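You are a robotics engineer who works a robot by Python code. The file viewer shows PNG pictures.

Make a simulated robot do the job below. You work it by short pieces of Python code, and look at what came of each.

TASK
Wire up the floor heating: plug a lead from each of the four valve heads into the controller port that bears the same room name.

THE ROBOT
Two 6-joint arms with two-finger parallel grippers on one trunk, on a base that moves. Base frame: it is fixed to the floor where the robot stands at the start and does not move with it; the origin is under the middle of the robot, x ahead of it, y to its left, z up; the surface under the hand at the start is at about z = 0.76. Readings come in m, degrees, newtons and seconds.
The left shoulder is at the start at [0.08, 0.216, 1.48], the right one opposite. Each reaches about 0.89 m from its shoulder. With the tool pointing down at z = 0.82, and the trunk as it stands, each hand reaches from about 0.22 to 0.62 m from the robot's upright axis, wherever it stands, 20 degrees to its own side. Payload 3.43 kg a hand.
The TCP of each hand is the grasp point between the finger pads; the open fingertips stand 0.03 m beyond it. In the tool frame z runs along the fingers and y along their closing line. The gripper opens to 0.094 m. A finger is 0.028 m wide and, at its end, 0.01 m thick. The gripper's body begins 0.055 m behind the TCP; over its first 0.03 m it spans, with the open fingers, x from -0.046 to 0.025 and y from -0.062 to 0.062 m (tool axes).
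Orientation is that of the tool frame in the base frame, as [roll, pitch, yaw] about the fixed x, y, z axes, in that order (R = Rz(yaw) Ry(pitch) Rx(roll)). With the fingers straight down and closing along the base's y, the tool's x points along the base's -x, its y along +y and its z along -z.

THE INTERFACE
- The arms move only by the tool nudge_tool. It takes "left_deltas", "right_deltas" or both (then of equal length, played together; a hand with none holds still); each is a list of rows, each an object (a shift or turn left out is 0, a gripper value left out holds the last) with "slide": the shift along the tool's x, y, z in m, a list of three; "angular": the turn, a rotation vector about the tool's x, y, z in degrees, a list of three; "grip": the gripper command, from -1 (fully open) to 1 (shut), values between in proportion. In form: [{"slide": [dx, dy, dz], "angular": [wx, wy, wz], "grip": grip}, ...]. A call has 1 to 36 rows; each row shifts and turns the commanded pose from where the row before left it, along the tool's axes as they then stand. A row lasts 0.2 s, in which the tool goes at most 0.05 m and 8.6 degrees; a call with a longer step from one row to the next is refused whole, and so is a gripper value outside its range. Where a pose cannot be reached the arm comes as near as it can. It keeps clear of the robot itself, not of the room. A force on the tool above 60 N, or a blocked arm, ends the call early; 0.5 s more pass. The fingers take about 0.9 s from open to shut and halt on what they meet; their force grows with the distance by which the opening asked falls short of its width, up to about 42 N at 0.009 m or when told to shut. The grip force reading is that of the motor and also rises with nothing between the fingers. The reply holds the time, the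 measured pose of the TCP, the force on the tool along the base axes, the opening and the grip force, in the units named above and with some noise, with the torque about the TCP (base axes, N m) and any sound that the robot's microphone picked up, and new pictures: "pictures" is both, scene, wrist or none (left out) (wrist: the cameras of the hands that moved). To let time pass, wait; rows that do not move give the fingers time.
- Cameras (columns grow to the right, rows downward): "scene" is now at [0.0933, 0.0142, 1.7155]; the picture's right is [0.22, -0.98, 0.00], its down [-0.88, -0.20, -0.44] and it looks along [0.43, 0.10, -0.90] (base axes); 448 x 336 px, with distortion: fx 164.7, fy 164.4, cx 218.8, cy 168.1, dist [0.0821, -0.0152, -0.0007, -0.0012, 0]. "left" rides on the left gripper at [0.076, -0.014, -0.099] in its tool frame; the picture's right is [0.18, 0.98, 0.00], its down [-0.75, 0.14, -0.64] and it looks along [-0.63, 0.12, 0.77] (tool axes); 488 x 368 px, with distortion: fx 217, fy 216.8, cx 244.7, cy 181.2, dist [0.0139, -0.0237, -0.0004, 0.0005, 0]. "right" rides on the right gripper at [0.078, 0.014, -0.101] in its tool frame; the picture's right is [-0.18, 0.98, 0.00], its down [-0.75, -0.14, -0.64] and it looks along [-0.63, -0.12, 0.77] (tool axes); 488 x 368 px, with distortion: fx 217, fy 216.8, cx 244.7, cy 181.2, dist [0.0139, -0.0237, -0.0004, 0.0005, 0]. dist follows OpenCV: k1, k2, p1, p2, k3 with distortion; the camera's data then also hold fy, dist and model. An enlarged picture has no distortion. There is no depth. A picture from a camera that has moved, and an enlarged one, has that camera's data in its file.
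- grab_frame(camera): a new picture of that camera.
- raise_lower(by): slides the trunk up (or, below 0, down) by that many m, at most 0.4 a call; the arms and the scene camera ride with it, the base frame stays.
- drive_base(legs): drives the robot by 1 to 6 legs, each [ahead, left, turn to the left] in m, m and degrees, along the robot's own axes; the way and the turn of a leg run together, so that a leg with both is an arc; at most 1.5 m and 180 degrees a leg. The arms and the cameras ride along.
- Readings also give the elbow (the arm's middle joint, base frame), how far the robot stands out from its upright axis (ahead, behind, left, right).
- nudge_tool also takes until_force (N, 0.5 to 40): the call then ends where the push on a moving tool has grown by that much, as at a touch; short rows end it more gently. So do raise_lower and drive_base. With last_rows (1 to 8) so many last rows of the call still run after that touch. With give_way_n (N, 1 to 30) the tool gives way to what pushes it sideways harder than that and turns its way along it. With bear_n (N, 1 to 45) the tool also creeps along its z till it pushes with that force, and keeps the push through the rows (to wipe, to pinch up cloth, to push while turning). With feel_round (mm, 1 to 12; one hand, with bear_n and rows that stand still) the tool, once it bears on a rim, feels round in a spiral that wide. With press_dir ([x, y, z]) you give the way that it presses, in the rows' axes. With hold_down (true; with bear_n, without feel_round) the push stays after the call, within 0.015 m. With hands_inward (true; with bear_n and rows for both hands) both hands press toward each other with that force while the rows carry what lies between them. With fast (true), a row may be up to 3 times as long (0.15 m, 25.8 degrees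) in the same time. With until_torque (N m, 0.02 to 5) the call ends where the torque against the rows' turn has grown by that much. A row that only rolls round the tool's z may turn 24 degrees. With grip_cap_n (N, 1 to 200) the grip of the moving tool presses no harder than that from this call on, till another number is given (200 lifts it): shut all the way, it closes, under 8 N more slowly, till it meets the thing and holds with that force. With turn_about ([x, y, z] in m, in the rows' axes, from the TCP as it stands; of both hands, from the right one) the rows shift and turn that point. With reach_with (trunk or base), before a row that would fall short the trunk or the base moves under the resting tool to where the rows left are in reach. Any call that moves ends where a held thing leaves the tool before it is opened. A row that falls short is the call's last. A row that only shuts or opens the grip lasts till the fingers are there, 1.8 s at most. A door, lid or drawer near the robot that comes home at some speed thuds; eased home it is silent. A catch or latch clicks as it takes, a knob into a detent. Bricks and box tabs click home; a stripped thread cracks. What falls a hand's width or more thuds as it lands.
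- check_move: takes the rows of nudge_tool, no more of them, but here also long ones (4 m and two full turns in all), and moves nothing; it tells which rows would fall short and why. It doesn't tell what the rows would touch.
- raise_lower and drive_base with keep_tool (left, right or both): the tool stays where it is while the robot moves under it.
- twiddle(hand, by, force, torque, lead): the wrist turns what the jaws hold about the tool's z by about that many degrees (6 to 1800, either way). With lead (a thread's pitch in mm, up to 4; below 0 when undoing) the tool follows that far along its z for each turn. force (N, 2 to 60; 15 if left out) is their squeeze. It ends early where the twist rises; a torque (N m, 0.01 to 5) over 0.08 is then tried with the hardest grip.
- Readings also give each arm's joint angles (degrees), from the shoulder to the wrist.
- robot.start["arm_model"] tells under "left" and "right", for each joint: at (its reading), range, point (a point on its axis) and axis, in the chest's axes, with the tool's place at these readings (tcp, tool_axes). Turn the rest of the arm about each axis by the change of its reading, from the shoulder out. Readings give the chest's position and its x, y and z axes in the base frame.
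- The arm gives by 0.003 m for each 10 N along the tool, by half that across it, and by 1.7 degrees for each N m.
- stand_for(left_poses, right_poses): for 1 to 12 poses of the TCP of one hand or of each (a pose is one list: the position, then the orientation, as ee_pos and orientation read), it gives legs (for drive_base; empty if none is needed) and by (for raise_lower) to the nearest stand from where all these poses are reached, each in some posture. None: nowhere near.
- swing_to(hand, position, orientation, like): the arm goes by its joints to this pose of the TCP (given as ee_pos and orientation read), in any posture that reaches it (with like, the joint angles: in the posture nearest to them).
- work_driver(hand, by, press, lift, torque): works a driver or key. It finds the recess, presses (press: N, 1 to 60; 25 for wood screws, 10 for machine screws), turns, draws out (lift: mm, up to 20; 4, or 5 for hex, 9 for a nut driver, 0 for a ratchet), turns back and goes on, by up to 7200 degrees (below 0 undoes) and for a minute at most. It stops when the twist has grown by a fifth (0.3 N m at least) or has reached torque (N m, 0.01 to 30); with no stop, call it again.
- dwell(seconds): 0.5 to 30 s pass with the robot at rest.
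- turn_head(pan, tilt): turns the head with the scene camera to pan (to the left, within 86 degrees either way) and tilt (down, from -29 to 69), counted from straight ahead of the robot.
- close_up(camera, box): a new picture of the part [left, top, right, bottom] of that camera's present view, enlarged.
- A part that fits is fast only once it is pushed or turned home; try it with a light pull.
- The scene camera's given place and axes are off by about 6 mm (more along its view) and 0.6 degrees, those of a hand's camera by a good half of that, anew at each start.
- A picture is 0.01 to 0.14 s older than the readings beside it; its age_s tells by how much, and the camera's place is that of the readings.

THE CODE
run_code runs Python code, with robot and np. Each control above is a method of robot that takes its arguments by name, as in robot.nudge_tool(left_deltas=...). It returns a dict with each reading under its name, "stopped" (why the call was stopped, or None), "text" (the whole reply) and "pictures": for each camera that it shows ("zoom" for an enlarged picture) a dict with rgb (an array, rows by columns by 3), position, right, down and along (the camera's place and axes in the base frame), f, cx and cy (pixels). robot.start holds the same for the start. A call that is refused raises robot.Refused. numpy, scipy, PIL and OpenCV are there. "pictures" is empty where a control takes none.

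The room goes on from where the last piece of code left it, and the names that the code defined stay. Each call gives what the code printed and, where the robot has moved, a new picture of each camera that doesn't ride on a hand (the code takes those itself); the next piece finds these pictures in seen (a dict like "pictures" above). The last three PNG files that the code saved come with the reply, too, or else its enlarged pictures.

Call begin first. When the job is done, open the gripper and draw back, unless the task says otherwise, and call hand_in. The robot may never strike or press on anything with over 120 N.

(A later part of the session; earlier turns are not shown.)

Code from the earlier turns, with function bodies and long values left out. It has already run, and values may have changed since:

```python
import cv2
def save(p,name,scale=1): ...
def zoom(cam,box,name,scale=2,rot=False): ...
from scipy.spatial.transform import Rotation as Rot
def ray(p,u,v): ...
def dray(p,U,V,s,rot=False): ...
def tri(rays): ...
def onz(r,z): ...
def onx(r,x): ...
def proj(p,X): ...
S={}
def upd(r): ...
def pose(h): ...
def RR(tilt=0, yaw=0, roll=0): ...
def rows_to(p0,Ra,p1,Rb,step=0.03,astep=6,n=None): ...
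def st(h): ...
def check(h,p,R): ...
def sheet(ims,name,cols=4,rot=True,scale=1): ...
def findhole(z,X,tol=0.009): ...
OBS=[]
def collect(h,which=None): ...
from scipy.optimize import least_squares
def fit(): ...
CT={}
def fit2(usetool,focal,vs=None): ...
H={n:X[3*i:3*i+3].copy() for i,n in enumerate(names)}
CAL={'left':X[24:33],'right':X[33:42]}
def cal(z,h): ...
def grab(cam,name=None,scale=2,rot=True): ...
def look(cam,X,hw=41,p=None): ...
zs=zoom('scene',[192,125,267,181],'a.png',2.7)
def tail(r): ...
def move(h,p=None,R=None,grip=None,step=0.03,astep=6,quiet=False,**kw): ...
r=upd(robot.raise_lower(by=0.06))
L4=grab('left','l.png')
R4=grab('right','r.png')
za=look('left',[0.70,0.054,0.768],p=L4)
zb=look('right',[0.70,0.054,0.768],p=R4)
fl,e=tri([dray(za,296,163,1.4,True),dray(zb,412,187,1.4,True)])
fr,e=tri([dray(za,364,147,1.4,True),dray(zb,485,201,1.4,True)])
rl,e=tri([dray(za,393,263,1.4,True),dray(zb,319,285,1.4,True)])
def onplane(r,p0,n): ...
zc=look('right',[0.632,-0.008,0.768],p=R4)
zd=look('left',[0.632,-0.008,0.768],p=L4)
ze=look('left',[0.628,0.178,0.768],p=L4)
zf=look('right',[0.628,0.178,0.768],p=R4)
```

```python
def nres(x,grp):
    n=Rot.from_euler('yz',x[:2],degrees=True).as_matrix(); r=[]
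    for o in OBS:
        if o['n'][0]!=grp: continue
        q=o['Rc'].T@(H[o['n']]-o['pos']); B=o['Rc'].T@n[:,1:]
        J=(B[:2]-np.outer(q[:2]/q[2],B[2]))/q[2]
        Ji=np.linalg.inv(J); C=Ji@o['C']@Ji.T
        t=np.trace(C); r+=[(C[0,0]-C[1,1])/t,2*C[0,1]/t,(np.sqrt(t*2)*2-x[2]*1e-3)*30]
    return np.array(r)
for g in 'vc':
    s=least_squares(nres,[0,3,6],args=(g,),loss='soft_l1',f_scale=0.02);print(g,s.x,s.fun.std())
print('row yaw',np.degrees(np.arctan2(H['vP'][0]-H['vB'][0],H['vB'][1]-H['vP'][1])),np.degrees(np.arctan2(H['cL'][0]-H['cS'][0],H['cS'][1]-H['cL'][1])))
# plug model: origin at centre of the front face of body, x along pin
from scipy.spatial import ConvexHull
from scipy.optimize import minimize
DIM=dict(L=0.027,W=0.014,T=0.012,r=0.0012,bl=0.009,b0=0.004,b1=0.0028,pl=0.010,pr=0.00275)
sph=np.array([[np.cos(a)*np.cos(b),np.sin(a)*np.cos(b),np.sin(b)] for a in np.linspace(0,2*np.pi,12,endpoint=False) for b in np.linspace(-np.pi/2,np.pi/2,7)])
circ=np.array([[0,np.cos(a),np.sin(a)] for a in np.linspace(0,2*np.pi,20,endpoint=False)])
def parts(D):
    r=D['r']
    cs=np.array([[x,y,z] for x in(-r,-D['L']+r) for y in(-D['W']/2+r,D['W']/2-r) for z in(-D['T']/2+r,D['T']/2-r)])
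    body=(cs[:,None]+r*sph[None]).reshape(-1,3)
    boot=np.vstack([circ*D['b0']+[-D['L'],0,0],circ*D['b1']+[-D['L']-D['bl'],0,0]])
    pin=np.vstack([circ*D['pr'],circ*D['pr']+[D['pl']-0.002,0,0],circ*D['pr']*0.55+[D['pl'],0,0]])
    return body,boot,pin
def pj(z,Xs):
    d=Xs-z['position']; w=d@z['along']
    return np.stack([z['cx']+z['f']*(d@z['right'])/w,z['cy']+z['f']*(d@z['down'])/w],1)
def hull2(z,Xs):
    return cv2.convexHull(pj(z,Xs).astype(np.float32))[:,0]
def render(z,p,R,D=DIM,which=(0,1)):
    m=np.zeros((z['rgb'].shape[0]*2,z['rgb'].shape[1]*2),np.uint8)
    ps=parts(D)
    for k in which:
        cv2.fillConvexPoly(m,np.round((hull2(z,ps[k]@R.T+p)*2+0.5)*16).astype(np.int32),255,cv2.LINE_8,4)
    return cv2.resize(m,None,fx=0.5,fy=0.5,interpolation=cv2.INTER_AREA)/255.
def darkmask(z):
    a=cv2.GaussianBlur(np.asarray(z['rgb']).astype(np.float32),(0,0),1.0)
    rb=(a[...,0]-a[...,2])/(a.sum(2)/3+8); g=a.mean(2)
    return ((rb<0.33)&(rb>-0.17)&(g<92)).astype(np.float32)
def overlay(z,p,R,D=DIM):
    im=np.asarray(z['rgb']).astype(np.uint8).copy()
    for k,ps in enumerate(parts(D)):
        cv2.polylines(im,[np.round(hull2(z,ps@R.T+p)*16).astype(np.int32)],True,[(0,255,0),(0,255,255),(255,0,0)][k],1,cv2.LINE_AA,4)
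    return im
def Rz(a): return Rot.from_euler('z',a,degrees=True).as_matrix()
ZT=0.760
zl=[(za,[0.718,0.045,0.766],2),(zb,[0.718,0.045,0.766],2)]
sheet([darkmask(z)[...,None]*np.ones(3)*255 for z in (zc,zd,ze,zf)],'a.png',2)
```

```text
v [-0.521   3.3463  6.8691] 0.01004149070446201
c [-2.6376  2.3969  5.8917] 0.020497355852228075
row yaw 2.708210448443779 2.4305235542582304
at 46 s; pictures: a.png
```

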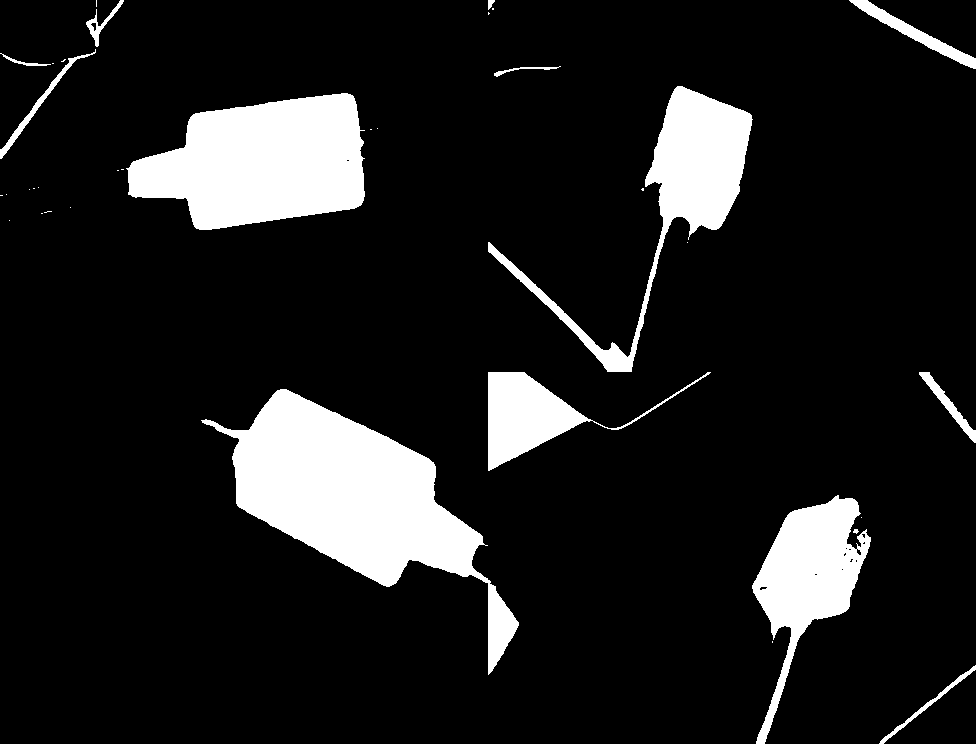

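```python
def cleanmask(z):
    m=darkmask(z).astype(np.uint8)
    m=cv2.morphologyEx(m,cv2.MORPH_CLOSE,np.ones((3,3),np.uint8))
    m=cv2.morphologyEx(m,cv2.MORPH_OPEN,cv2.getStructuringElement(cv2.MORPH_ELLIPSE,(11,11)))
    return cv2.GaussianBlur(m.astype(np.float32),(0,0),1.5)
def cost(m,rd): return float((rd*(1-2*m)).sum())
def fitflat(z,p0,yaw0,D=None,zc_=None):
    D=D or DIM
    m=cleanmask(z); zz=zc_ or ZT+D['T']/2
    f=lambda x: cost(m,render(z,np.array([x[0]*1e-3,x[1]*1e-3,zz]),Rz(x[2]*3),D))
    x0=np.array([p0[0]*1e3,p0[1]*1e3,yaw0/3])
    best=None
    for st_ in (5,1.5):
        s=minimize(f,x0,method='Nelder-Mead',options=dict(initial_simplex=np.vstack([x0,x0+np.eye(3)*st_]),xatol=0.03,fatol=2)); x0=s.x
    p=np.array([x0[0]*1e-3,x0[1]*1e-3,zz]); R=Rz(x0[2]*3)
    return p,x0[2]*3,-s.fun/render(z,p,R,D).sum()
import time;t0=time.time()
vs=[(zc,[0.642,-0.018],-45),(zd,[0.642,-0.018],-45),(ze,[0.638,0.187],45),(zf,[0.638,0.187],45)]
ft=[fitflat(*v) for v in vs]; print(ft,time.time()-t0)
ms=[cleanmask(v[0]) for v in vs]
keys=['L','W','T','bl','b0','b1']
def f(x):
    D=dict(DIM); D.update({k:x[i]*1e-3 for i,k in enumerate(keys)})
    return sum(cost(ms[j],render(vs[j][0],np.array([x[6+3*j]*1e-3,x[7+3*j]*1e-3,ZT+D['T']/2]),Rz(x[8+3*j]*3),D)) for j in range(4))
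x0=np.array([DIM[k]*1e3 for k in keys]+[v for p,y,q in ft for v in (p[0]*1e3,p[1]*1e3,y/3)])
s=minimize(f,x0,method='Powell',options=dict(maxiter=6,xtol=0.02),bounds=[(v-2,v+2) for v in x0]);x=s.x;print(x,time.time()-t0)
D2=dict(DIM); D2.update({k:x[i]*1e-3 for i,k in enumerate(keys)})
sheet([overlay(vs[j][0],np.array([x[6+3*j]*1e-3,x[7+3*j]*1e-3,ZT+D2['T']/2]),Rz(x[8+3*j]*3),D2) for j in range(4)],'a.png',2,scale=1.3)
```

```text
[(array([ 0.6456, -0.0214,  0.766 ]), np.float64(-58.26203736856593), np.float64(0.9785665583848292)), (array([ 0.6476, -0.0221,  0.766 ]), np.float64(-55.91077588385774), np.float64(0.7464182987639065)), (array([0.6453, 0.1708, 0.766 ]), np.float64(43.074764988427994), np.float64(0.9820406172395509)), (array([0.6432, 0.1707, 0.766 ]), np.float64(45.51876387385727), np.float64(0.8086646651033028))] 1.3103296756744385
[ 27.0333  14.0759  12.0858   8.9907   4.3198   2.5229 645.5846 -21.4788
 -19.4324 647.4641 -22.0496 -18.714  645.2336 170.799   14.373  643.2504
 170.6278  15.1904] 5.457662105560303
at 46 s; pictures: a.png
```

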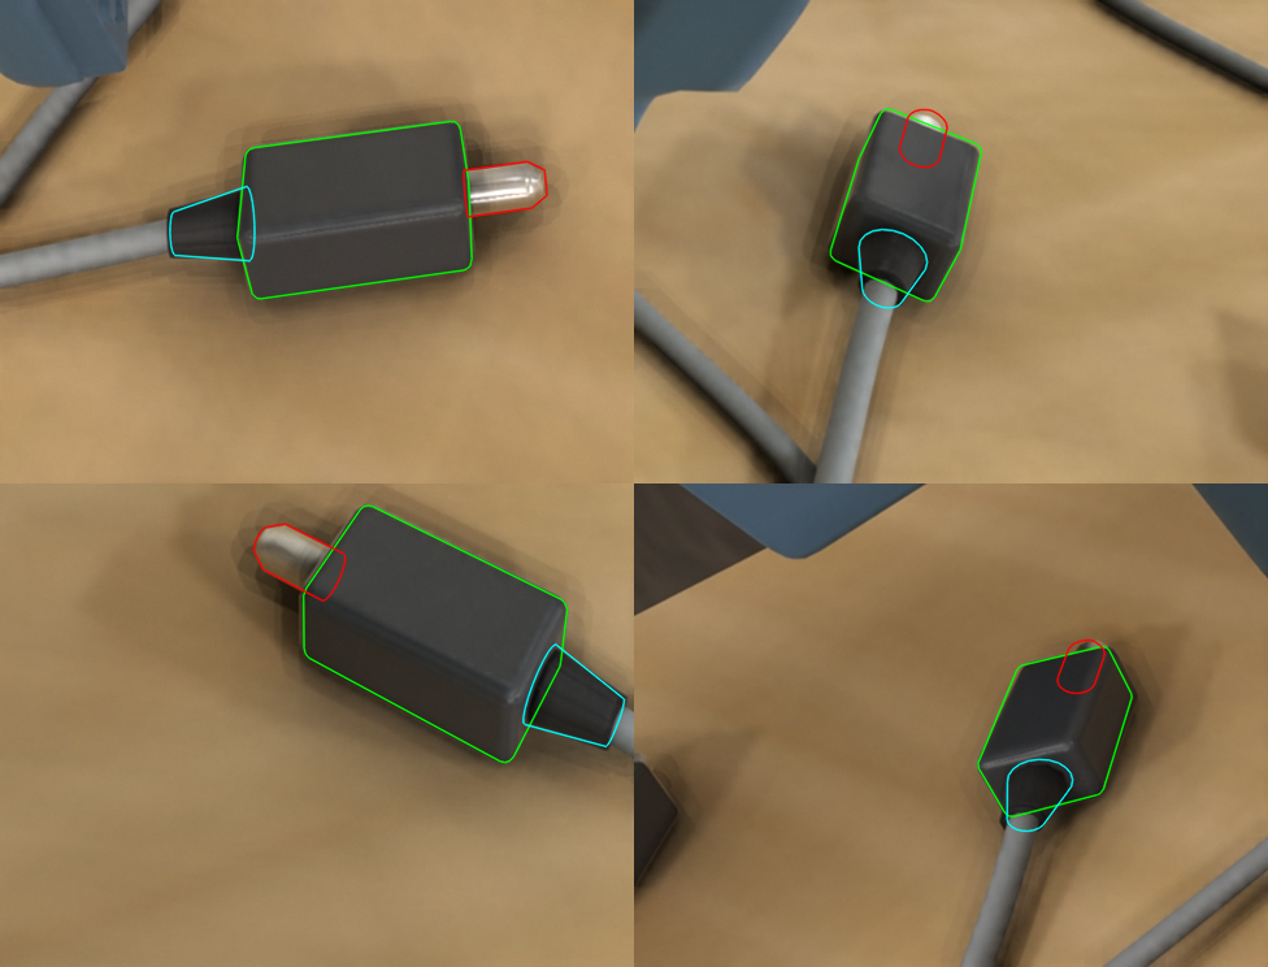

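```python
DIM.update(b0=0.0042,b1=0.0027)
tr=[(372,245),(478,385),(560,515),(640,580),(715,670),(745,770),(700,842),(630,848),(560,820),(495,750),(400,600),(315,497),(208,338)]
pts=np.array([onz(dray(zs,*a,2.7),0.763) for a in tr]); print('len',np.linalg.norm(np.diff(pts,axis=0),axis=1).sum())
TILT=25; YAW=2.6
OFF=np.array([-0.0284,0,0.0281])
def grasp_pose(p,yaw):
    return np.array(p)+Rz(yaw)@OFF, RR(TILT,yaw)
for h,ns in (('left',['vB','vS','vL','vP','cS']),('right',['vL','cS','cP','cB','cL'])):
    ps=[]
    for n in ns:
        p,R=grasp_pose(H[n],YAW); ps.append([float(v) for v in list(p+[0.005,0,0])+list(Rot.from_matrix(R).as_euler('xyz',degrees=True))])
        print(h,n,robot.stand_for(**{h+'_poses':ps[-1:]})['text'])
print(S['chest position'])
def G(w): return float(1-2*w/0.094)
def bluemask(z):
    a=cv2.GaussianBlur(np.asarray(z['rgb']).astype(np.float32),(0,0),1.5)
    rb=(a[...,0]-a[...,2])/(a.sum(2)/3+8)
    return cv2.dilate((rb<-0.2).astype(np.uint8),np.ones((5,5),np.uint8))>0
def cleanmask(z):
    m=darkmask(z).astype(np.uint8)
    m=cv2.morphologyEx(m,cv2.MORPH_CLOSE,np.ones((3,3),np.uint8))
    m=cv2.morphologyEx(m,cv2.MORPH_OPEN,cv2.getStructuringElement(cv2.MORPH_ELLIPSE,(11,11))).astype(np.float32)
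    m[bluemask(z)]=0.5
    return cv2.GaussianBlur(m,(0,0),1.5)
ZT=0.761
def seeplug(h,p,yaw,hw=45):
    z=look(h,np.array(p)-Rz(yaw)@[0.013,0,0],hw=hw)
    p,yaw,q=fitflat(z,p,yaw)
    print(' plug',p,round(yaw,1),round(q,2))
    return p,yaw,overlay(z,p,Rz(yaw))
move('right',[0.58,-0.16,0.92],RR(20,0))
pB1,yB1,im=seeplug('left',[0.715,0.11,0.767],5)
sheet([im],'a.png',1,scale=1.5)
```

```text
len 0.5187637146425996
left vB legs: [[0.075, 0.0, 0.0]]
by: -0.1
left vS legs: [[0.075, 0.0, 0.0]]
by: -0.1
left vL legs: [[0.075, 0.0, 0.0]]
by: -0.1
left vP legs: [[0.075, 0.0, 0.0]]
by: -0.2
left cS legs: [[0.075, -0.075, 0.0]]
by: -0.2
right vL legs: [[0.075, 0.075, 0.0], [0.0, 0.0, 15.0]]
by: -0.2
right cS legs: [[0.075, 0.075, 0.0]]
by: -0.2
right cP legs: [[0.075, 0.0, 0.0]]
by: -0.2
right cB legs: [[0.075, 0.0, 0.0]]
by: -0.2
right cL legs: [[0.075, 0.0, 0.0]]
by: -0.2
[0.0017, -0.0005, 1.3384]
right t 48.2 pos [0.5797, -0.1611, 0.9189] ori [179.7, 19.9, 179.9] F [-0.6, 0.3, 0.4] T [0.0, -0.05, 0.01] open 0.094 gf 0.1 stop None
   right joints allow a turn about the tool's z of: [160.0, -170.0]
 plug [0.7088 0.1088 0.767 ] 0.8 0.67
at 48 s; pictures: scene, a.png
```

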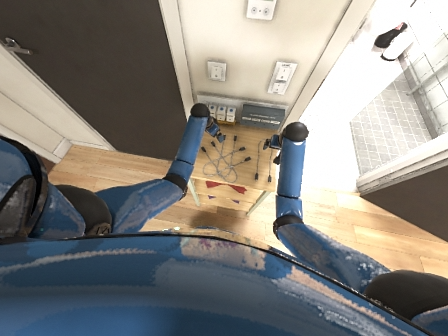

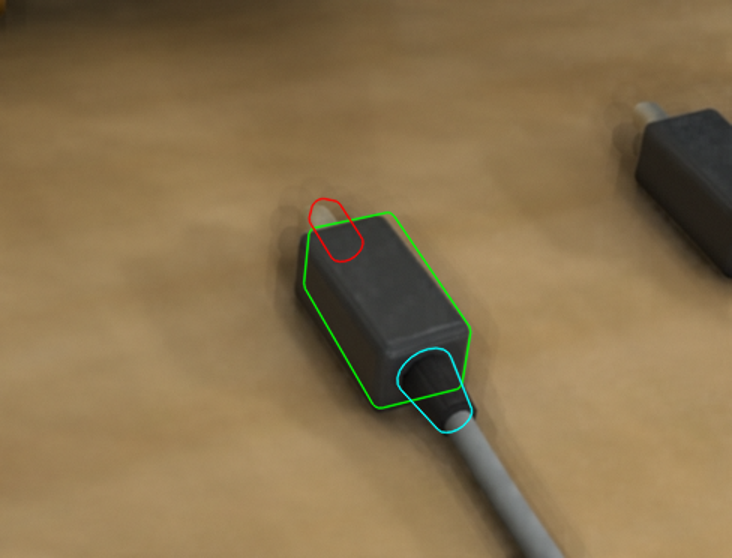

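```python
DIMS=dict(DIM); DIMS.update(W=DIM['T'],T=DIM['W'])
def seeplug(h,p,yaw,hw=45):
    z=look(h,np.array(p)-Rz(yaw)@[0.013,0,0],hw=hw)
    out=[]
    for D in (DIM,DIMS):
        pp,yy,q=fitflat(z,p,yaw,D); out.append((q*render(z,pp,Rz(yy),D).sum(),pp,yy,q,D))
    out.sort(key=lambda t:-t[0]); _,p,yaw,q,D=out[0]
    print(' plug',p,round(yaw,1),round(q,2),'W',D['W'],'margin',round(out[0][0]/out[1][0],3))
    return p,yaw,D,overlay(z,p,Rz(yaw),D)
move('left',[0.64,0.14,0.89],RR(25,0),grip=G(0.036))
r=upd(robot.raise_lower(by=-0.10,keep_tool='both')); print(tail(r),S['chest position'],S['left_elbow'],S['right_elbow'])
for h,ns in (('left',['vB','vS','vL','vP','cS']),('right',['cS','cP','cB','cL'])):
    for n in ns:
        p,R=grasp_pose(H[n],YAW); print(h,n,check(h,p+[0.005,0,0],R)[:150])
def hover(h,p,yaw,dz,**kw):
    q=np.array(p,float); q[2]=ZT+0.006
    tp,tR=grasp_pose(q,yaw); return move(h,tp+[0,0,dz],tR,**kw)
hover('left',pB1,yB1,0.03)
pB1,yB1,D,im=seeplug('left',pB1,yB1,55)
sheet([im],'a.png',1,scale=1.5);grab('left','l.png');
```

```text
left t 49.7 pos [0.6385, 0.1389, 0.89] ori [179.8, 25.0, 179.5] F [0.6, -0.2, 0.3] T [0.01, 0.0, -0.01] open 0.0357 gf 0.0 stop None
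   left joints allow a turn about the tool's z of: [180.0, -160.0]
 [0.0016, 0.0001, 1.2404] [0.2741, 0.1852, 0.9327] [0.2551, -0.1918, 0.9222]
left vB every row is in reach
left vS every row is in reach
left vL every row is in reach
left vP every row is in reach
left cS every row is in reach
right cS every row is in reach
right cP every row is in reach
right cB every row is in reach
right cL every row is in reach
left t 52.8 pos [0.6801, 0.1083, 0.824] ori [-179.7, 24.9, -179.1] F [0.1, -0.2, -0.2] T [0.05, -0.04, 0.01] open 0.0357 gf 0.1 stop None
   left joints allow a turn about the tool's z of: [180.0, -160.0]
 plug [0.7075 0.1102 0.767 ] 4.2 0.92 W 0.014 margin 1.111
at 53 s; pictures: scene, a.png, l.png
```

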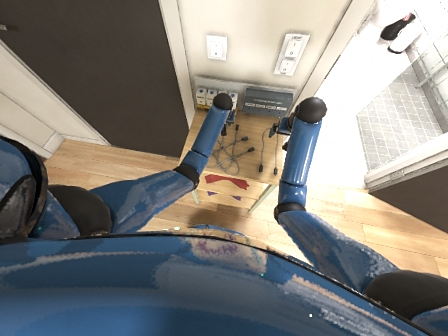

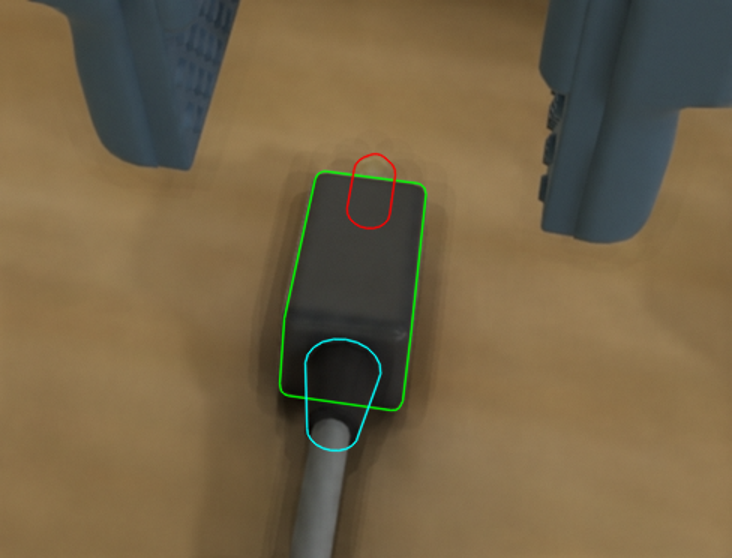

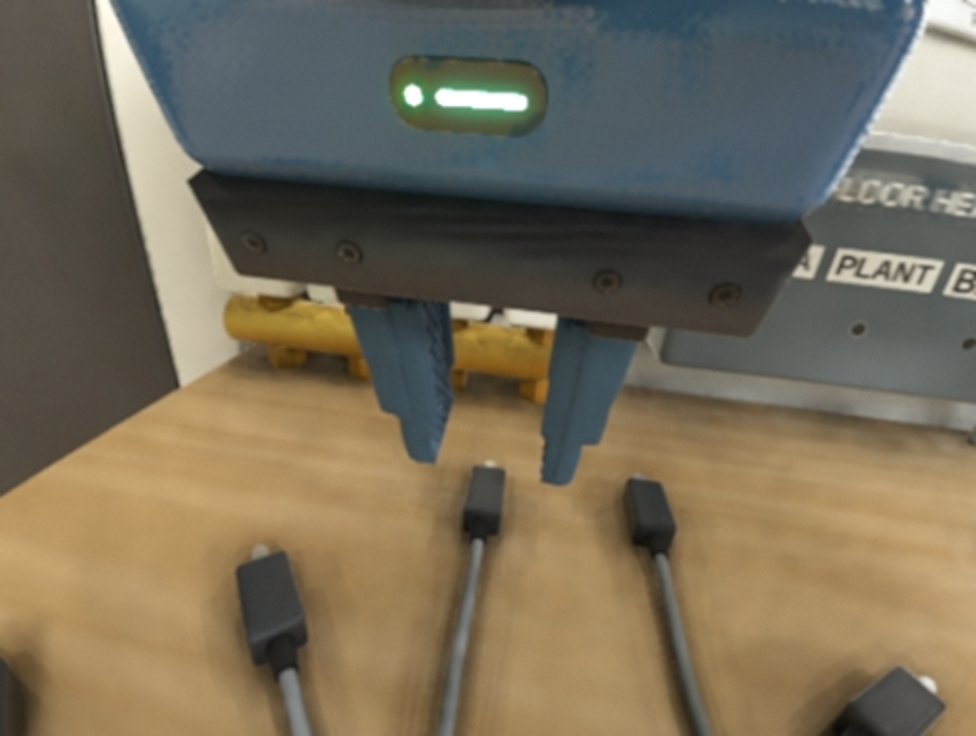

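```python
hover('left',pB1,yB1,0.009)
pB1,yB1,D,im=seeplug('left',pB1,yB1,55)
hover('left',pB1,yB1,0.005)
r=hover('left',pB1,yB1,-0.006,step=0.001,until_force=2.5)
upd(robot.dwell(seconds=0.5)); st('left'); print(S['left_mean force'])
p2,y2,D,im2=seeplug('left',pB1,yB1,55)
sheet([im,im2],'a.png',2,scale=1.3)
```

```text
left t 53.5 pos [0.6783, 0.1075, 0.8031] ori [179.9, 25.2, -175.7] F [0.8, 0.8, -0.7] T [-0.02, 0.0, -0.02] open 0.0357 gf 0.1 stop None
   left joints allow a turn about the tool's z of: [180.0, -150.0]
 plug [0.7071 0.1089 0.767 ] 5.0 0.84 W 0.014 margin 1.069
left t 54.1 pos [0.6797, 0.1076, 0.8008] ori [179.9, 25.1, -175.3] F [0.4, -1.1, 0.0] T [0.0, 0.03, 0.01] open 0.0357 gf 0.1 stop None
   left joints allow a turn about the tool's z of: [190.0, -150.0]
left t 56.9 pos [0.6777, 0.1058, 0.7925] ori [179.9, 25.0, -174.8] F [0.2, 0.8, 2.2] T [-0.03, -0.02, 0.01] open 0.0355 gf 0.0 stop stopped in row 12 (left hand): the force on the tool changed by as much as was asked; the commanded pose now lies on the row's line, as far along as the tool got
   left joints allow a turn about the tool's z of: [190.0, -150.0] | stopped in row 12 (left hand): the force on the tool changed by as much as was asked; the commanded pose now lies on the row's line, as far along as the tool got
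left t 57.4 pos [0.6777, 0.1058, 0.7925] ori [179.9, 25.0, -174.8] F [-1.0, 0.3, 0.5] T [0.0, -0.01, 0.0] open 0.0355 gf 0.0 stop None
[-0.2, 0.3, 1.43]
 plug [0.7086 0.1108 0.767 ] 5.4 0.82 W 0.014 margin 1.04
at 57 s; pictures: scene, a.png
```

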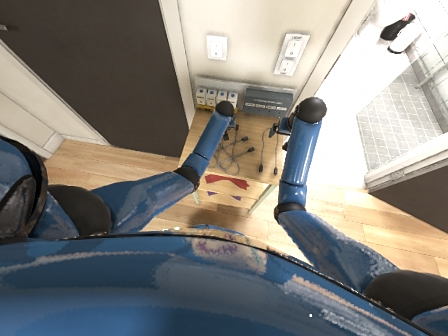

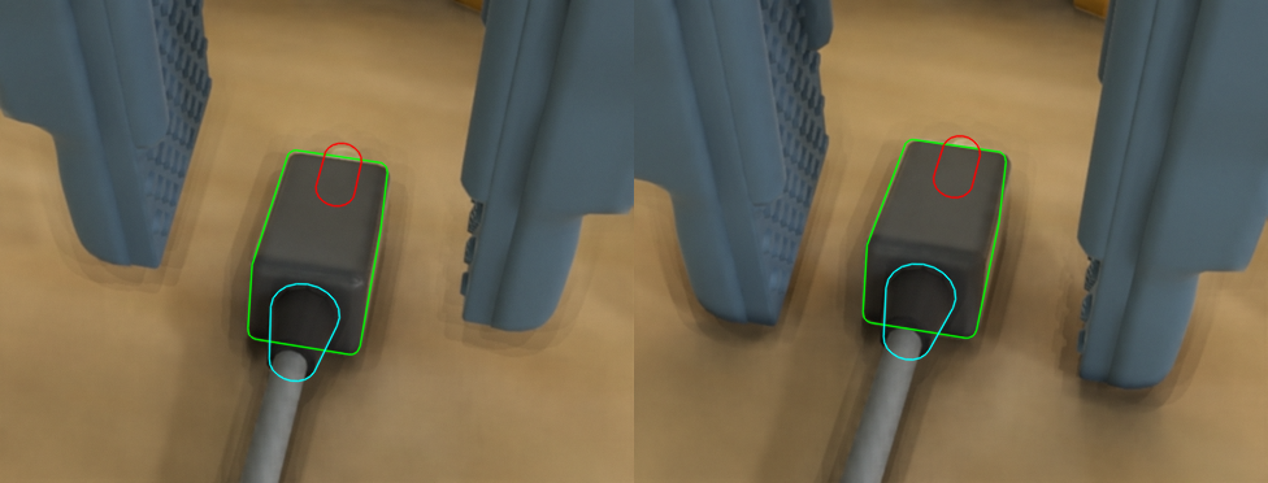

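```python
def cal(z,h):
    z=dict(z); c=CAL[h]; tp,tR=pose(h)
    R_=tR@CT[h][1]
    z['position']=tp+tR@CT[h][0]+R_@c[:3]
    Rc=R_@Rot.from_rotvec(c[3:6]).as_matrix()
    z['right'],z['down'],z['along']=Rc.T
    z['f']=z['f']/(1+c[6]+0.3*c[7])
    if 'fy' in z: z['fy']=z['fy']/(1+c[6]+0.3*c[7])
    z['h']=h; z['tp']=tp; z['tR']=tR
    return z
ZT=0.7594
def tips(z,im):
    w=S[z['h']+'_opening']/2
    for sy in(-1,1):
        P_=np.array([[0.014,sy*w,0.0],[0.014,sy*w,0.03],[-0.014,sy*w,0.03],[-0.014,sy*w,0.0]])@z['tR'].T+z['tp']
        cv2.polylines(im,[np.round(pj(z,P_)*16).astype(np.int32)],False,(255,255,0),1,cv2.LINE_AA,4)
    return im
z=look('left',pB1-[0.013,0,0],hw=55)
p2,y2,q=fitflat(z,pB1,yB1); print(p2,y2,q, 'in tool',z['tR'].T@(p2-z['tp']),'want',RR(25).T@(-OFF))
sheet([tips(z,overlay(z,p2,Rz(y2)))],'a.png',1,scale=2.2)
```

```text
[0.7098 0.1107 0.7654] 5.037284854541343 0.8618717235114034 in tool [-0.0179  0.0019  0.0383] want [-0.0139  0.      0.0375]
at 57 s; pictures: a.png
```

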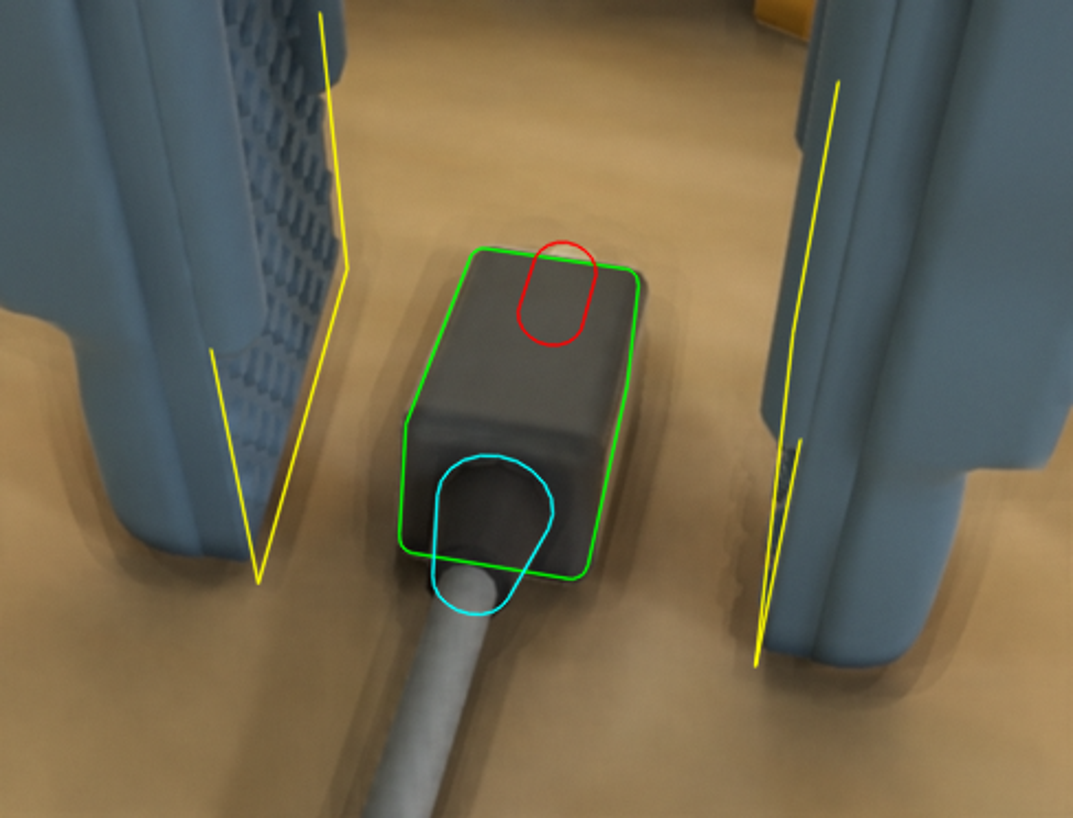

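```python
def rel(h,d,**kw):
    p,R=pose(h); return move(h,p+np.array(d),R,**kw)
def setgrip(h,g,**kw):
    r=upd(robot.nudge_tool(**{h+'_deltas':[{'grip':float(g)}]},**kw)); 
    r2=upd(robot.dwell(seconds=0.5)); st(h); print('   meanF',S[h+'_mean force'],tail(r),tail(r2)); return r
rel('left',[0,0,0.002]); rel('left',Rz(5)@[0.003,0.0019,0]); 
r=rel('left',[0,0,-0.005],step=0.001,until_force=2); rel('left',[0,0,0.0008])
z0=look('left',pB1-[0.013,0,0],hw=55)
setgrip('left',1)
z=look('left',pB1-[0.013,0,0],hw=55)
p2,y2,q=fitflat(z,p2,y2); print(p2,y2,q, 'in tool',z['tR'].T@(p2-z['tp']),'want',RR(25).T@(-OFF))
sheet([z0['rgb'],tips(z,overlay(z,p2,Rz(y2)))],'a.png',2,scale=1.4)
```

```text
left t 58.0 pos [0.6785, 0.1051, 0.7956] ori [179.9, 25.0, -174.8] F [0.8, 0.1, -0.5] T [-0.01, 0.03, -0.02] open 0.0356 gf 0.1 stop None
   left joints allow a turn about the tool's z of: [190.0, -150.0]
left t 58.5 pos [0.681, 0.1096, 0.796] ori [180.0, 25.0, -174.8] F [0.1, -0.7, -0.7] T [-0.04, 0.0, -0.02] open 0.0356 gf 0.1 stop None
   left joints allow a turn about the tool's z of: [190.0, -150.0]
left t 59.8 pos [0.682, 0.1078, 0.7927] ori [179.9, 25.1, -174.7] F [1.1, -0.5, 0.1] T [0.0, 0.0, -0.04] open 0.0352 gf 0.0 stop stopped in row 4 (left hand): the force on the tool changed by as much as was asked; the commanded pose now lies on the row's line, as far along as the tool got
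   left joints allow a turn about the tool's z of: [190.0, -150.0] | stopped in row 4 (left hand): the force on the tool changed by as much as was asked; the commanded pose now lies on the row's line, as far along as the tool got
left t 60.1 pos [0.6821, 0.1077, 0.7931] ori [179.9, 25.0, -174.8] F [0.3, 0.1, -0.3] T [0.01, 0.03, 0.01] open 0.0357 gf 0.0 stop None
   left joints allow a turn about the tool's z of: [190.0, -150.0]
left t 61.4 pos [0.6806, 0.1092, 0.7935] ori [179.9, 25.0, -174.8] F [-0.2, -0.4, 0.2] T [-0.01, 0.01, -0.03] open 0.0136 gf 42.2 stop None
   meanF [-0.24, -0.11, 0.39] left joints allow a turn about the tool's z of: [190.0, -150.0] 
[0.7096 0.1139 0.7654] 7.898024967797928 0.8455061541753641 in tool [-0.0147  0.002   0.0379] want [-0.0139  0.      0.0375]
at 61 s; pictures: scene, a.png
```

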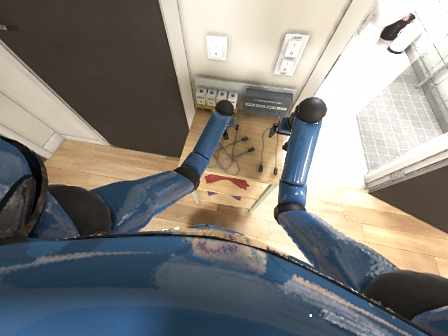

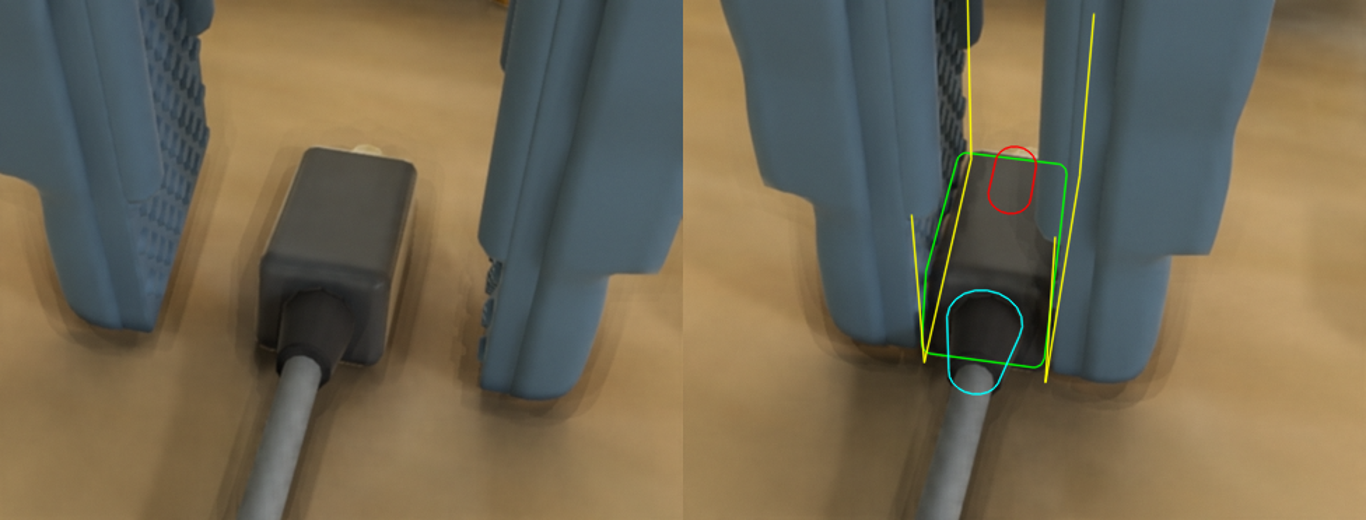

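```python
def tail(r):
    t=r['text'].split('\n')
    keys=('time_s','left_','right_','trunk travel','robot x','stands out','chest','head pan','left joints allow','right joints allow')
    return ' | '.join(l for l in t if not l.startswith(keys))
PT={'left':np.array([-0.0147,0.0005,0.0379])}
RP={'left':RR(25).T}
def plugpose(h):
    p,R=pose(h); return p+R@PT[h],R@RP[h]
def plugto(h,p,yaw=YAW,**kw):
    R=Rz(yaw)@RP[h].T
    return move(h,np.array(p)-R@PT[h],R,**kw)
N=Rz(YAW)@[1,0,0]
rel('left',[0,0,0.05],step=0.012)
plugto('left',H['vP']-N*0.025,step=0.012)
print(check('right',[0.69,-0.11,0.88],RR(25,55)))
move('right',[0.69,-0.11,0.88],RR(25,55))
upd(robot.dwell(seconds=0.5))
pp,pR=plugpose('left')
zl_=look('left',pp+N*0.005,hw=55); zr_=look('right',pp+N*0.005)
def mark(z,im,X,c=(255,0,255)):
    cv2.polylines(im,[np.round(pj(z,(circ*0.003)@Rz(YAW).T+X)*16).astype(np.int32)],True,c,1,cv2.LINE_AA,4); return im
sheet([mark(z,overlay(z,pp,pR),H['vP']) for z in (zl_,zr_)]+[zl_['rgb'],zr_['rgb']],'a.png',2,scale=1.4);grab('right','r.png');
```

```text
left t 62.8 pos [0.6802, 0.1083, 0.8446] ori [-180.0, 25.1, -174.6] F [-0.1, -0.1, -1.1] T [0.03, -0.01, 0.0] open 0.0138 gf 42.5 stop None
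left t 64.0 pos [0.7237, 0.0949, 0.8588] ori [-179.8, 24.7, -177.6] F [0.2, -0.2, -0.8] T [0.02, 0.0, -0.01] open 0.0138 gf 42.7 stop None
every row is in reach
right t 66.4 pos [0.6894, -0.109, 0.8815] ori [179.8, 24.9, -124.8] F [0.7, -0.6, 0.4] T [0.02, -0.02, -0.02] open 0.094 gf 0.1 stop None
at 67 s; pictures: scene, a.png, r.png
```

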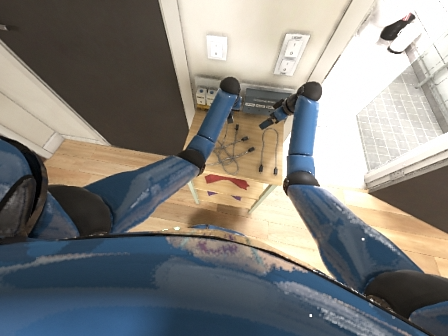

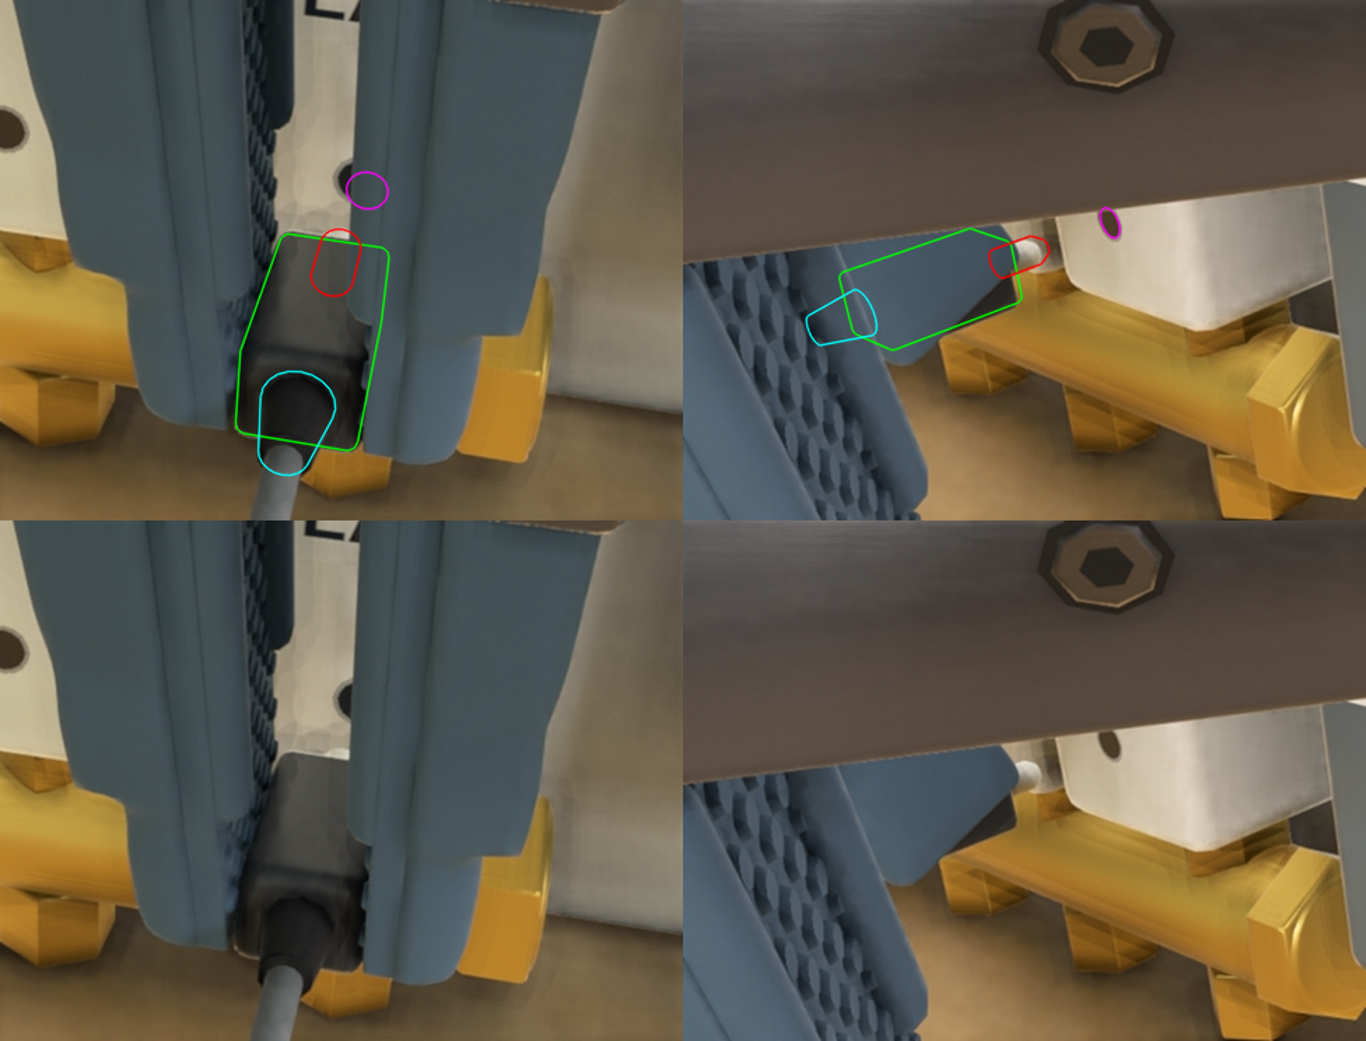

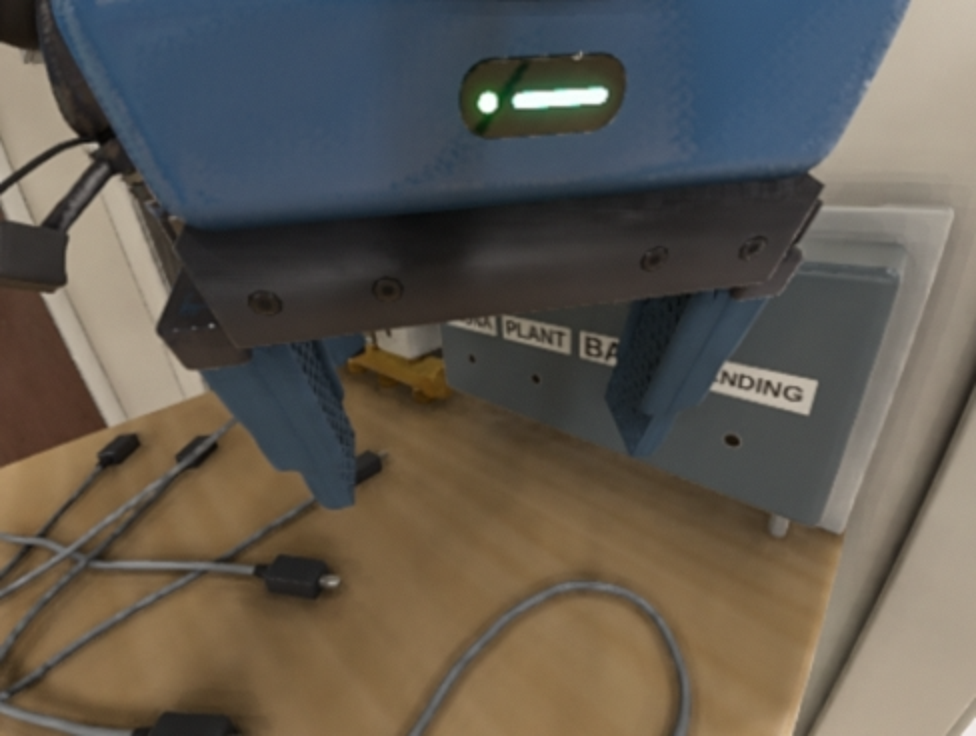

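```python
LAT=Rz(YAW)@[0,1,0]; UP=np.array([0,0,1.])
move('right',[0.69,-0.11,0.90],RR(32,55))
def status(h,n):
    pp,pR=plugpose(h); d=Rz(YAW).T@(pp-H[n]); print('   plug face rel hole (along,left,up) mm',np.round(d*1000,1)); return d
def two(h,n,name='a.png',ov=True):
    o='right' if h=='left' else 'left'
    pp,pR=plugpose(h)
    a=look(h,pp+N*0.003,hw=55); b=look(o,pp+N*0.003)
    sheet(([mark(z,overlay(z,pp,pR),H[n]) for z in (a,b)] if ov else [])+[a['rgb'],b['rgb']],name,2,scale=1.4)
    return a,b
status('left','vP')
rel('left',N*0.011+LAT*0.0012+UP*0.0008,step=0.004)
status('left','vP')
a,b=two('left','vP')
```

```text
right t 68.0 pos [0.6894, -0.1111, 0.9002] ori [-180.0, 32.0, -125.1] F [0.7, -0.3, 0.3] T [0.01, -0.02, 0.03] open 0.094 gf 0.1 stop None
   plug face rel hole (along,left,up) mm [-23.7   1.8  -0.7]
left t 69.0 pos [0.7352, 0.0963, 0.859] ori [-179.8, 24.7, -177.6] F [-0.9, -0.5, -1.1] T [0.02, 0.03, -0.01] open 0.0138 gf 42.5 stop None
   plug face rel hole (along,left,up) mm [-12.    2.4  -0.5]
at 69 s; pictures: scene, a.png
```

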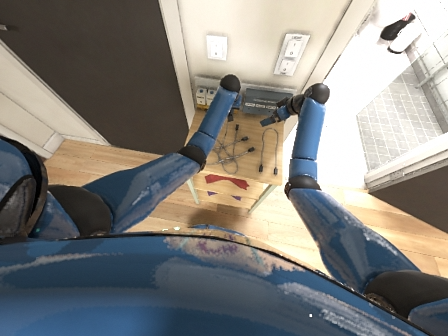

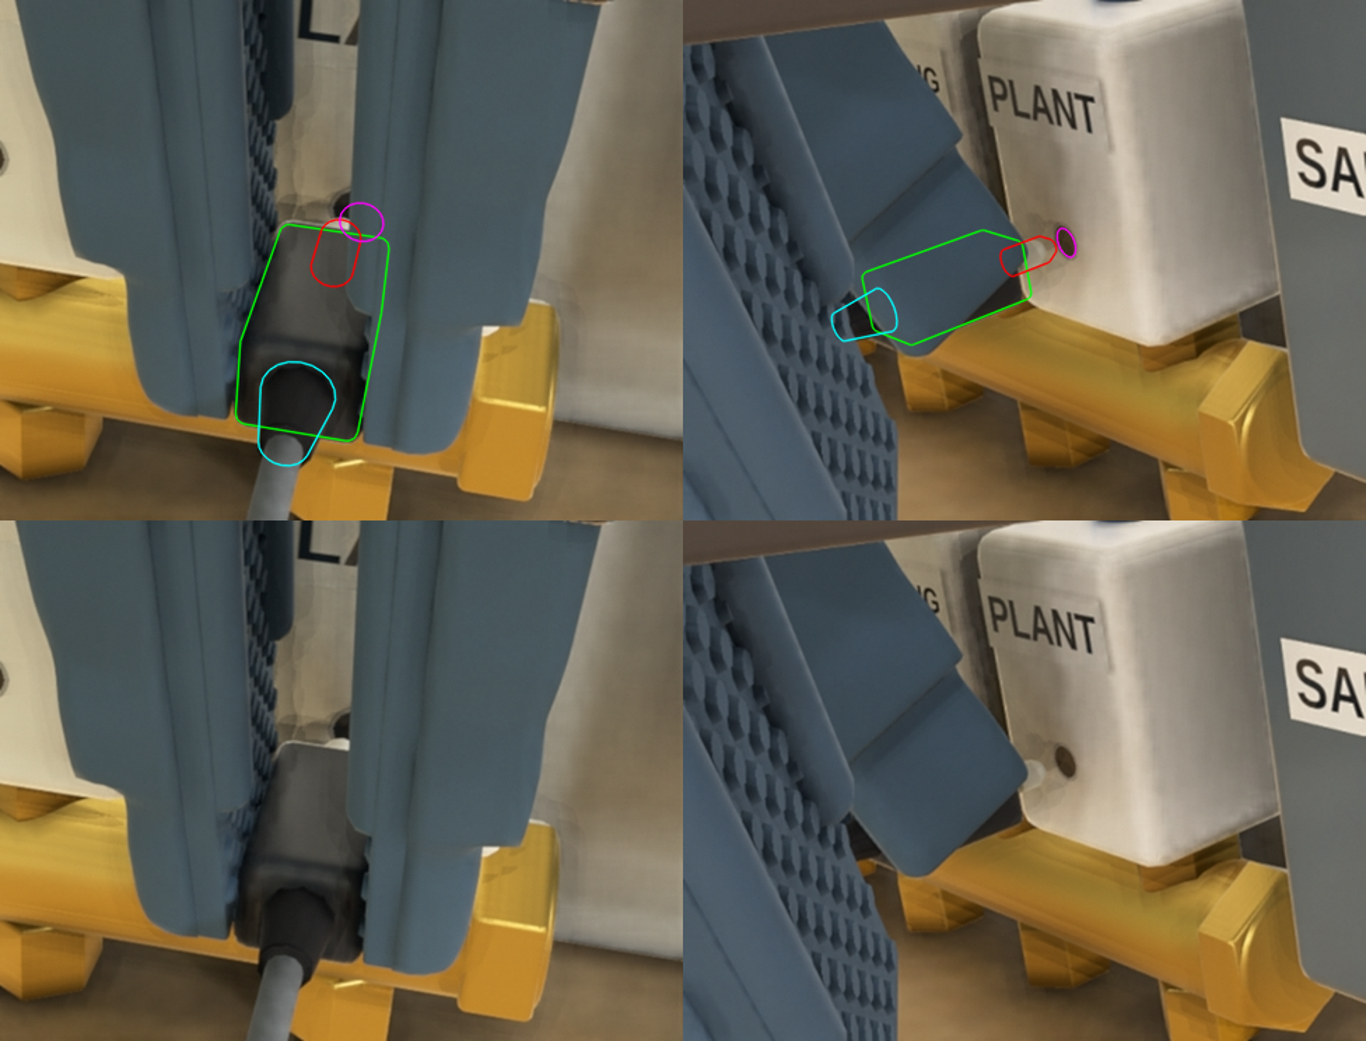

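```python
rel('left',-LAT*0.001+UP*0.0008)
r=rel('left',N*0.018,step=0.001,until_force=5)
upd(robot.dwell(seconds=0.5)); print(S['left_mean force'])
status('left','vP')
a,b=two('left','vP')
```

```text
left t 69.8 pos [0.7343, 0.0946, 0.8603] ori [-179.8, 24.7, -177.6] F [-0.8, 0.3, 0.0] T [-0.01, 0.0, 0.01] open 0.0138 gf 42.1 stop None
left t 72.7 pos [0.7421, 0.0951, 0.8602] ori [179.9, 24.4, -177.5] F [0.4, 1.6, 0.8] T [0.03, -0.03, 0.03] open 0.0138 gf 42.1 stop stopped in row 12 (left hand): the force on the tool changed by as much as was asked; the commanded pose now lies on the row's line, as far along as the tool got
  OFF 0.0102 0.5 [-12.2, 42.9, 0.0, 61.9, -6.1, -81.1, 14.4]
   stopped in row 12 (left hand): the force on the tool changed by as much as was asked; the commanded pose now lies on the row's line, as far along as the tool got
[0.09, 0.28, 0.17]
   plug face rel hole (along,left,up) mm [-5.3  1.2  0.5]
at 73 s; pictures: scene, a.png
```

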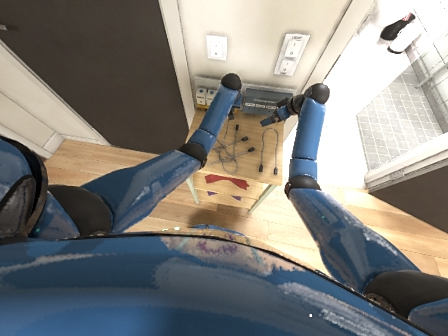

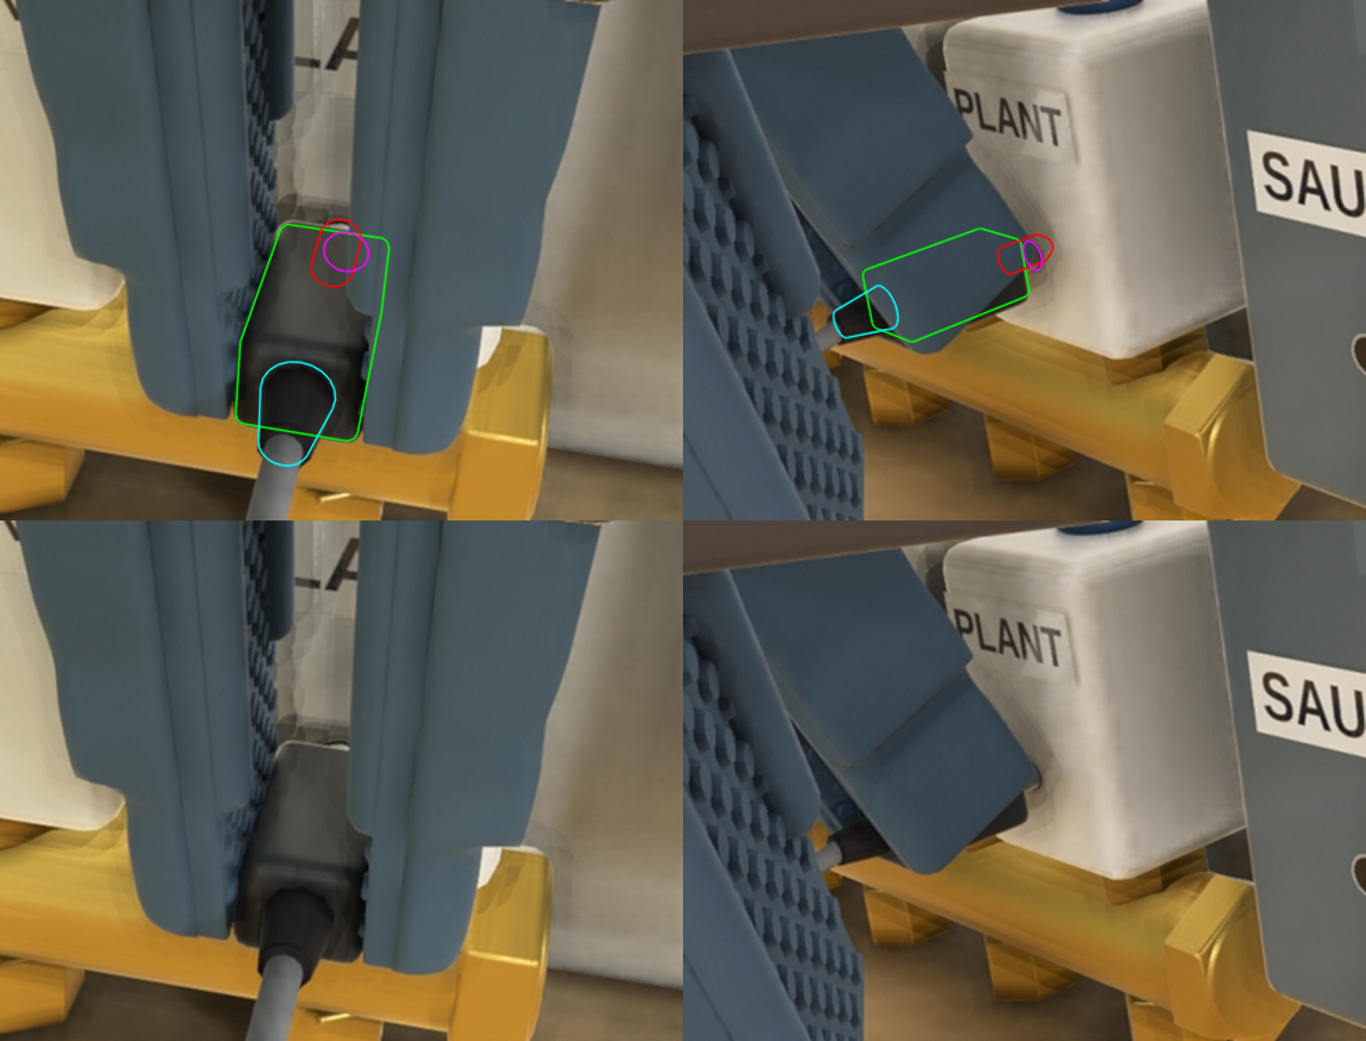

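```python
r=rel('left',N*0.014,step=0.001,until_force=16)
r=upd(robot.dwell(seconds=0.5)); print(S['left_mean force'],S['left_ft_torque'],tail(r))
status('left','vP')
a,b=two('left','vP')
```

```text
left t 76.9 pos [0.7493, 0.096, 0.8598] ori [179.8, 24.1, -177.6] F [-6.7, 0.6, 0.9] T [-0.01, 0.21, 0.02] open 0.0138 gf 42.6 stop stopped in row 15 (left hand): the force on the tool changed by as much as was asked; the commanded pose now lies on the row's line, as far along as the tool got
  OFF 0.0066 0.7 [-12.1, 44.6, 0.0, 58.7, -6.3, -80.0, 14.4]
   heard: snap | stopped in row 15 (left hand): the force on the tool changed by as much as was asked; the commanded pose now lies on the row's line, as far along as the tool got
[-6.66, -0.01, -0.09] [0.04, 0.18, -0.02] 
   plug face rel hole (along,left,up) mm [1.9 1.8 0.1]
at 77 s; pictures: scene, a.png
```

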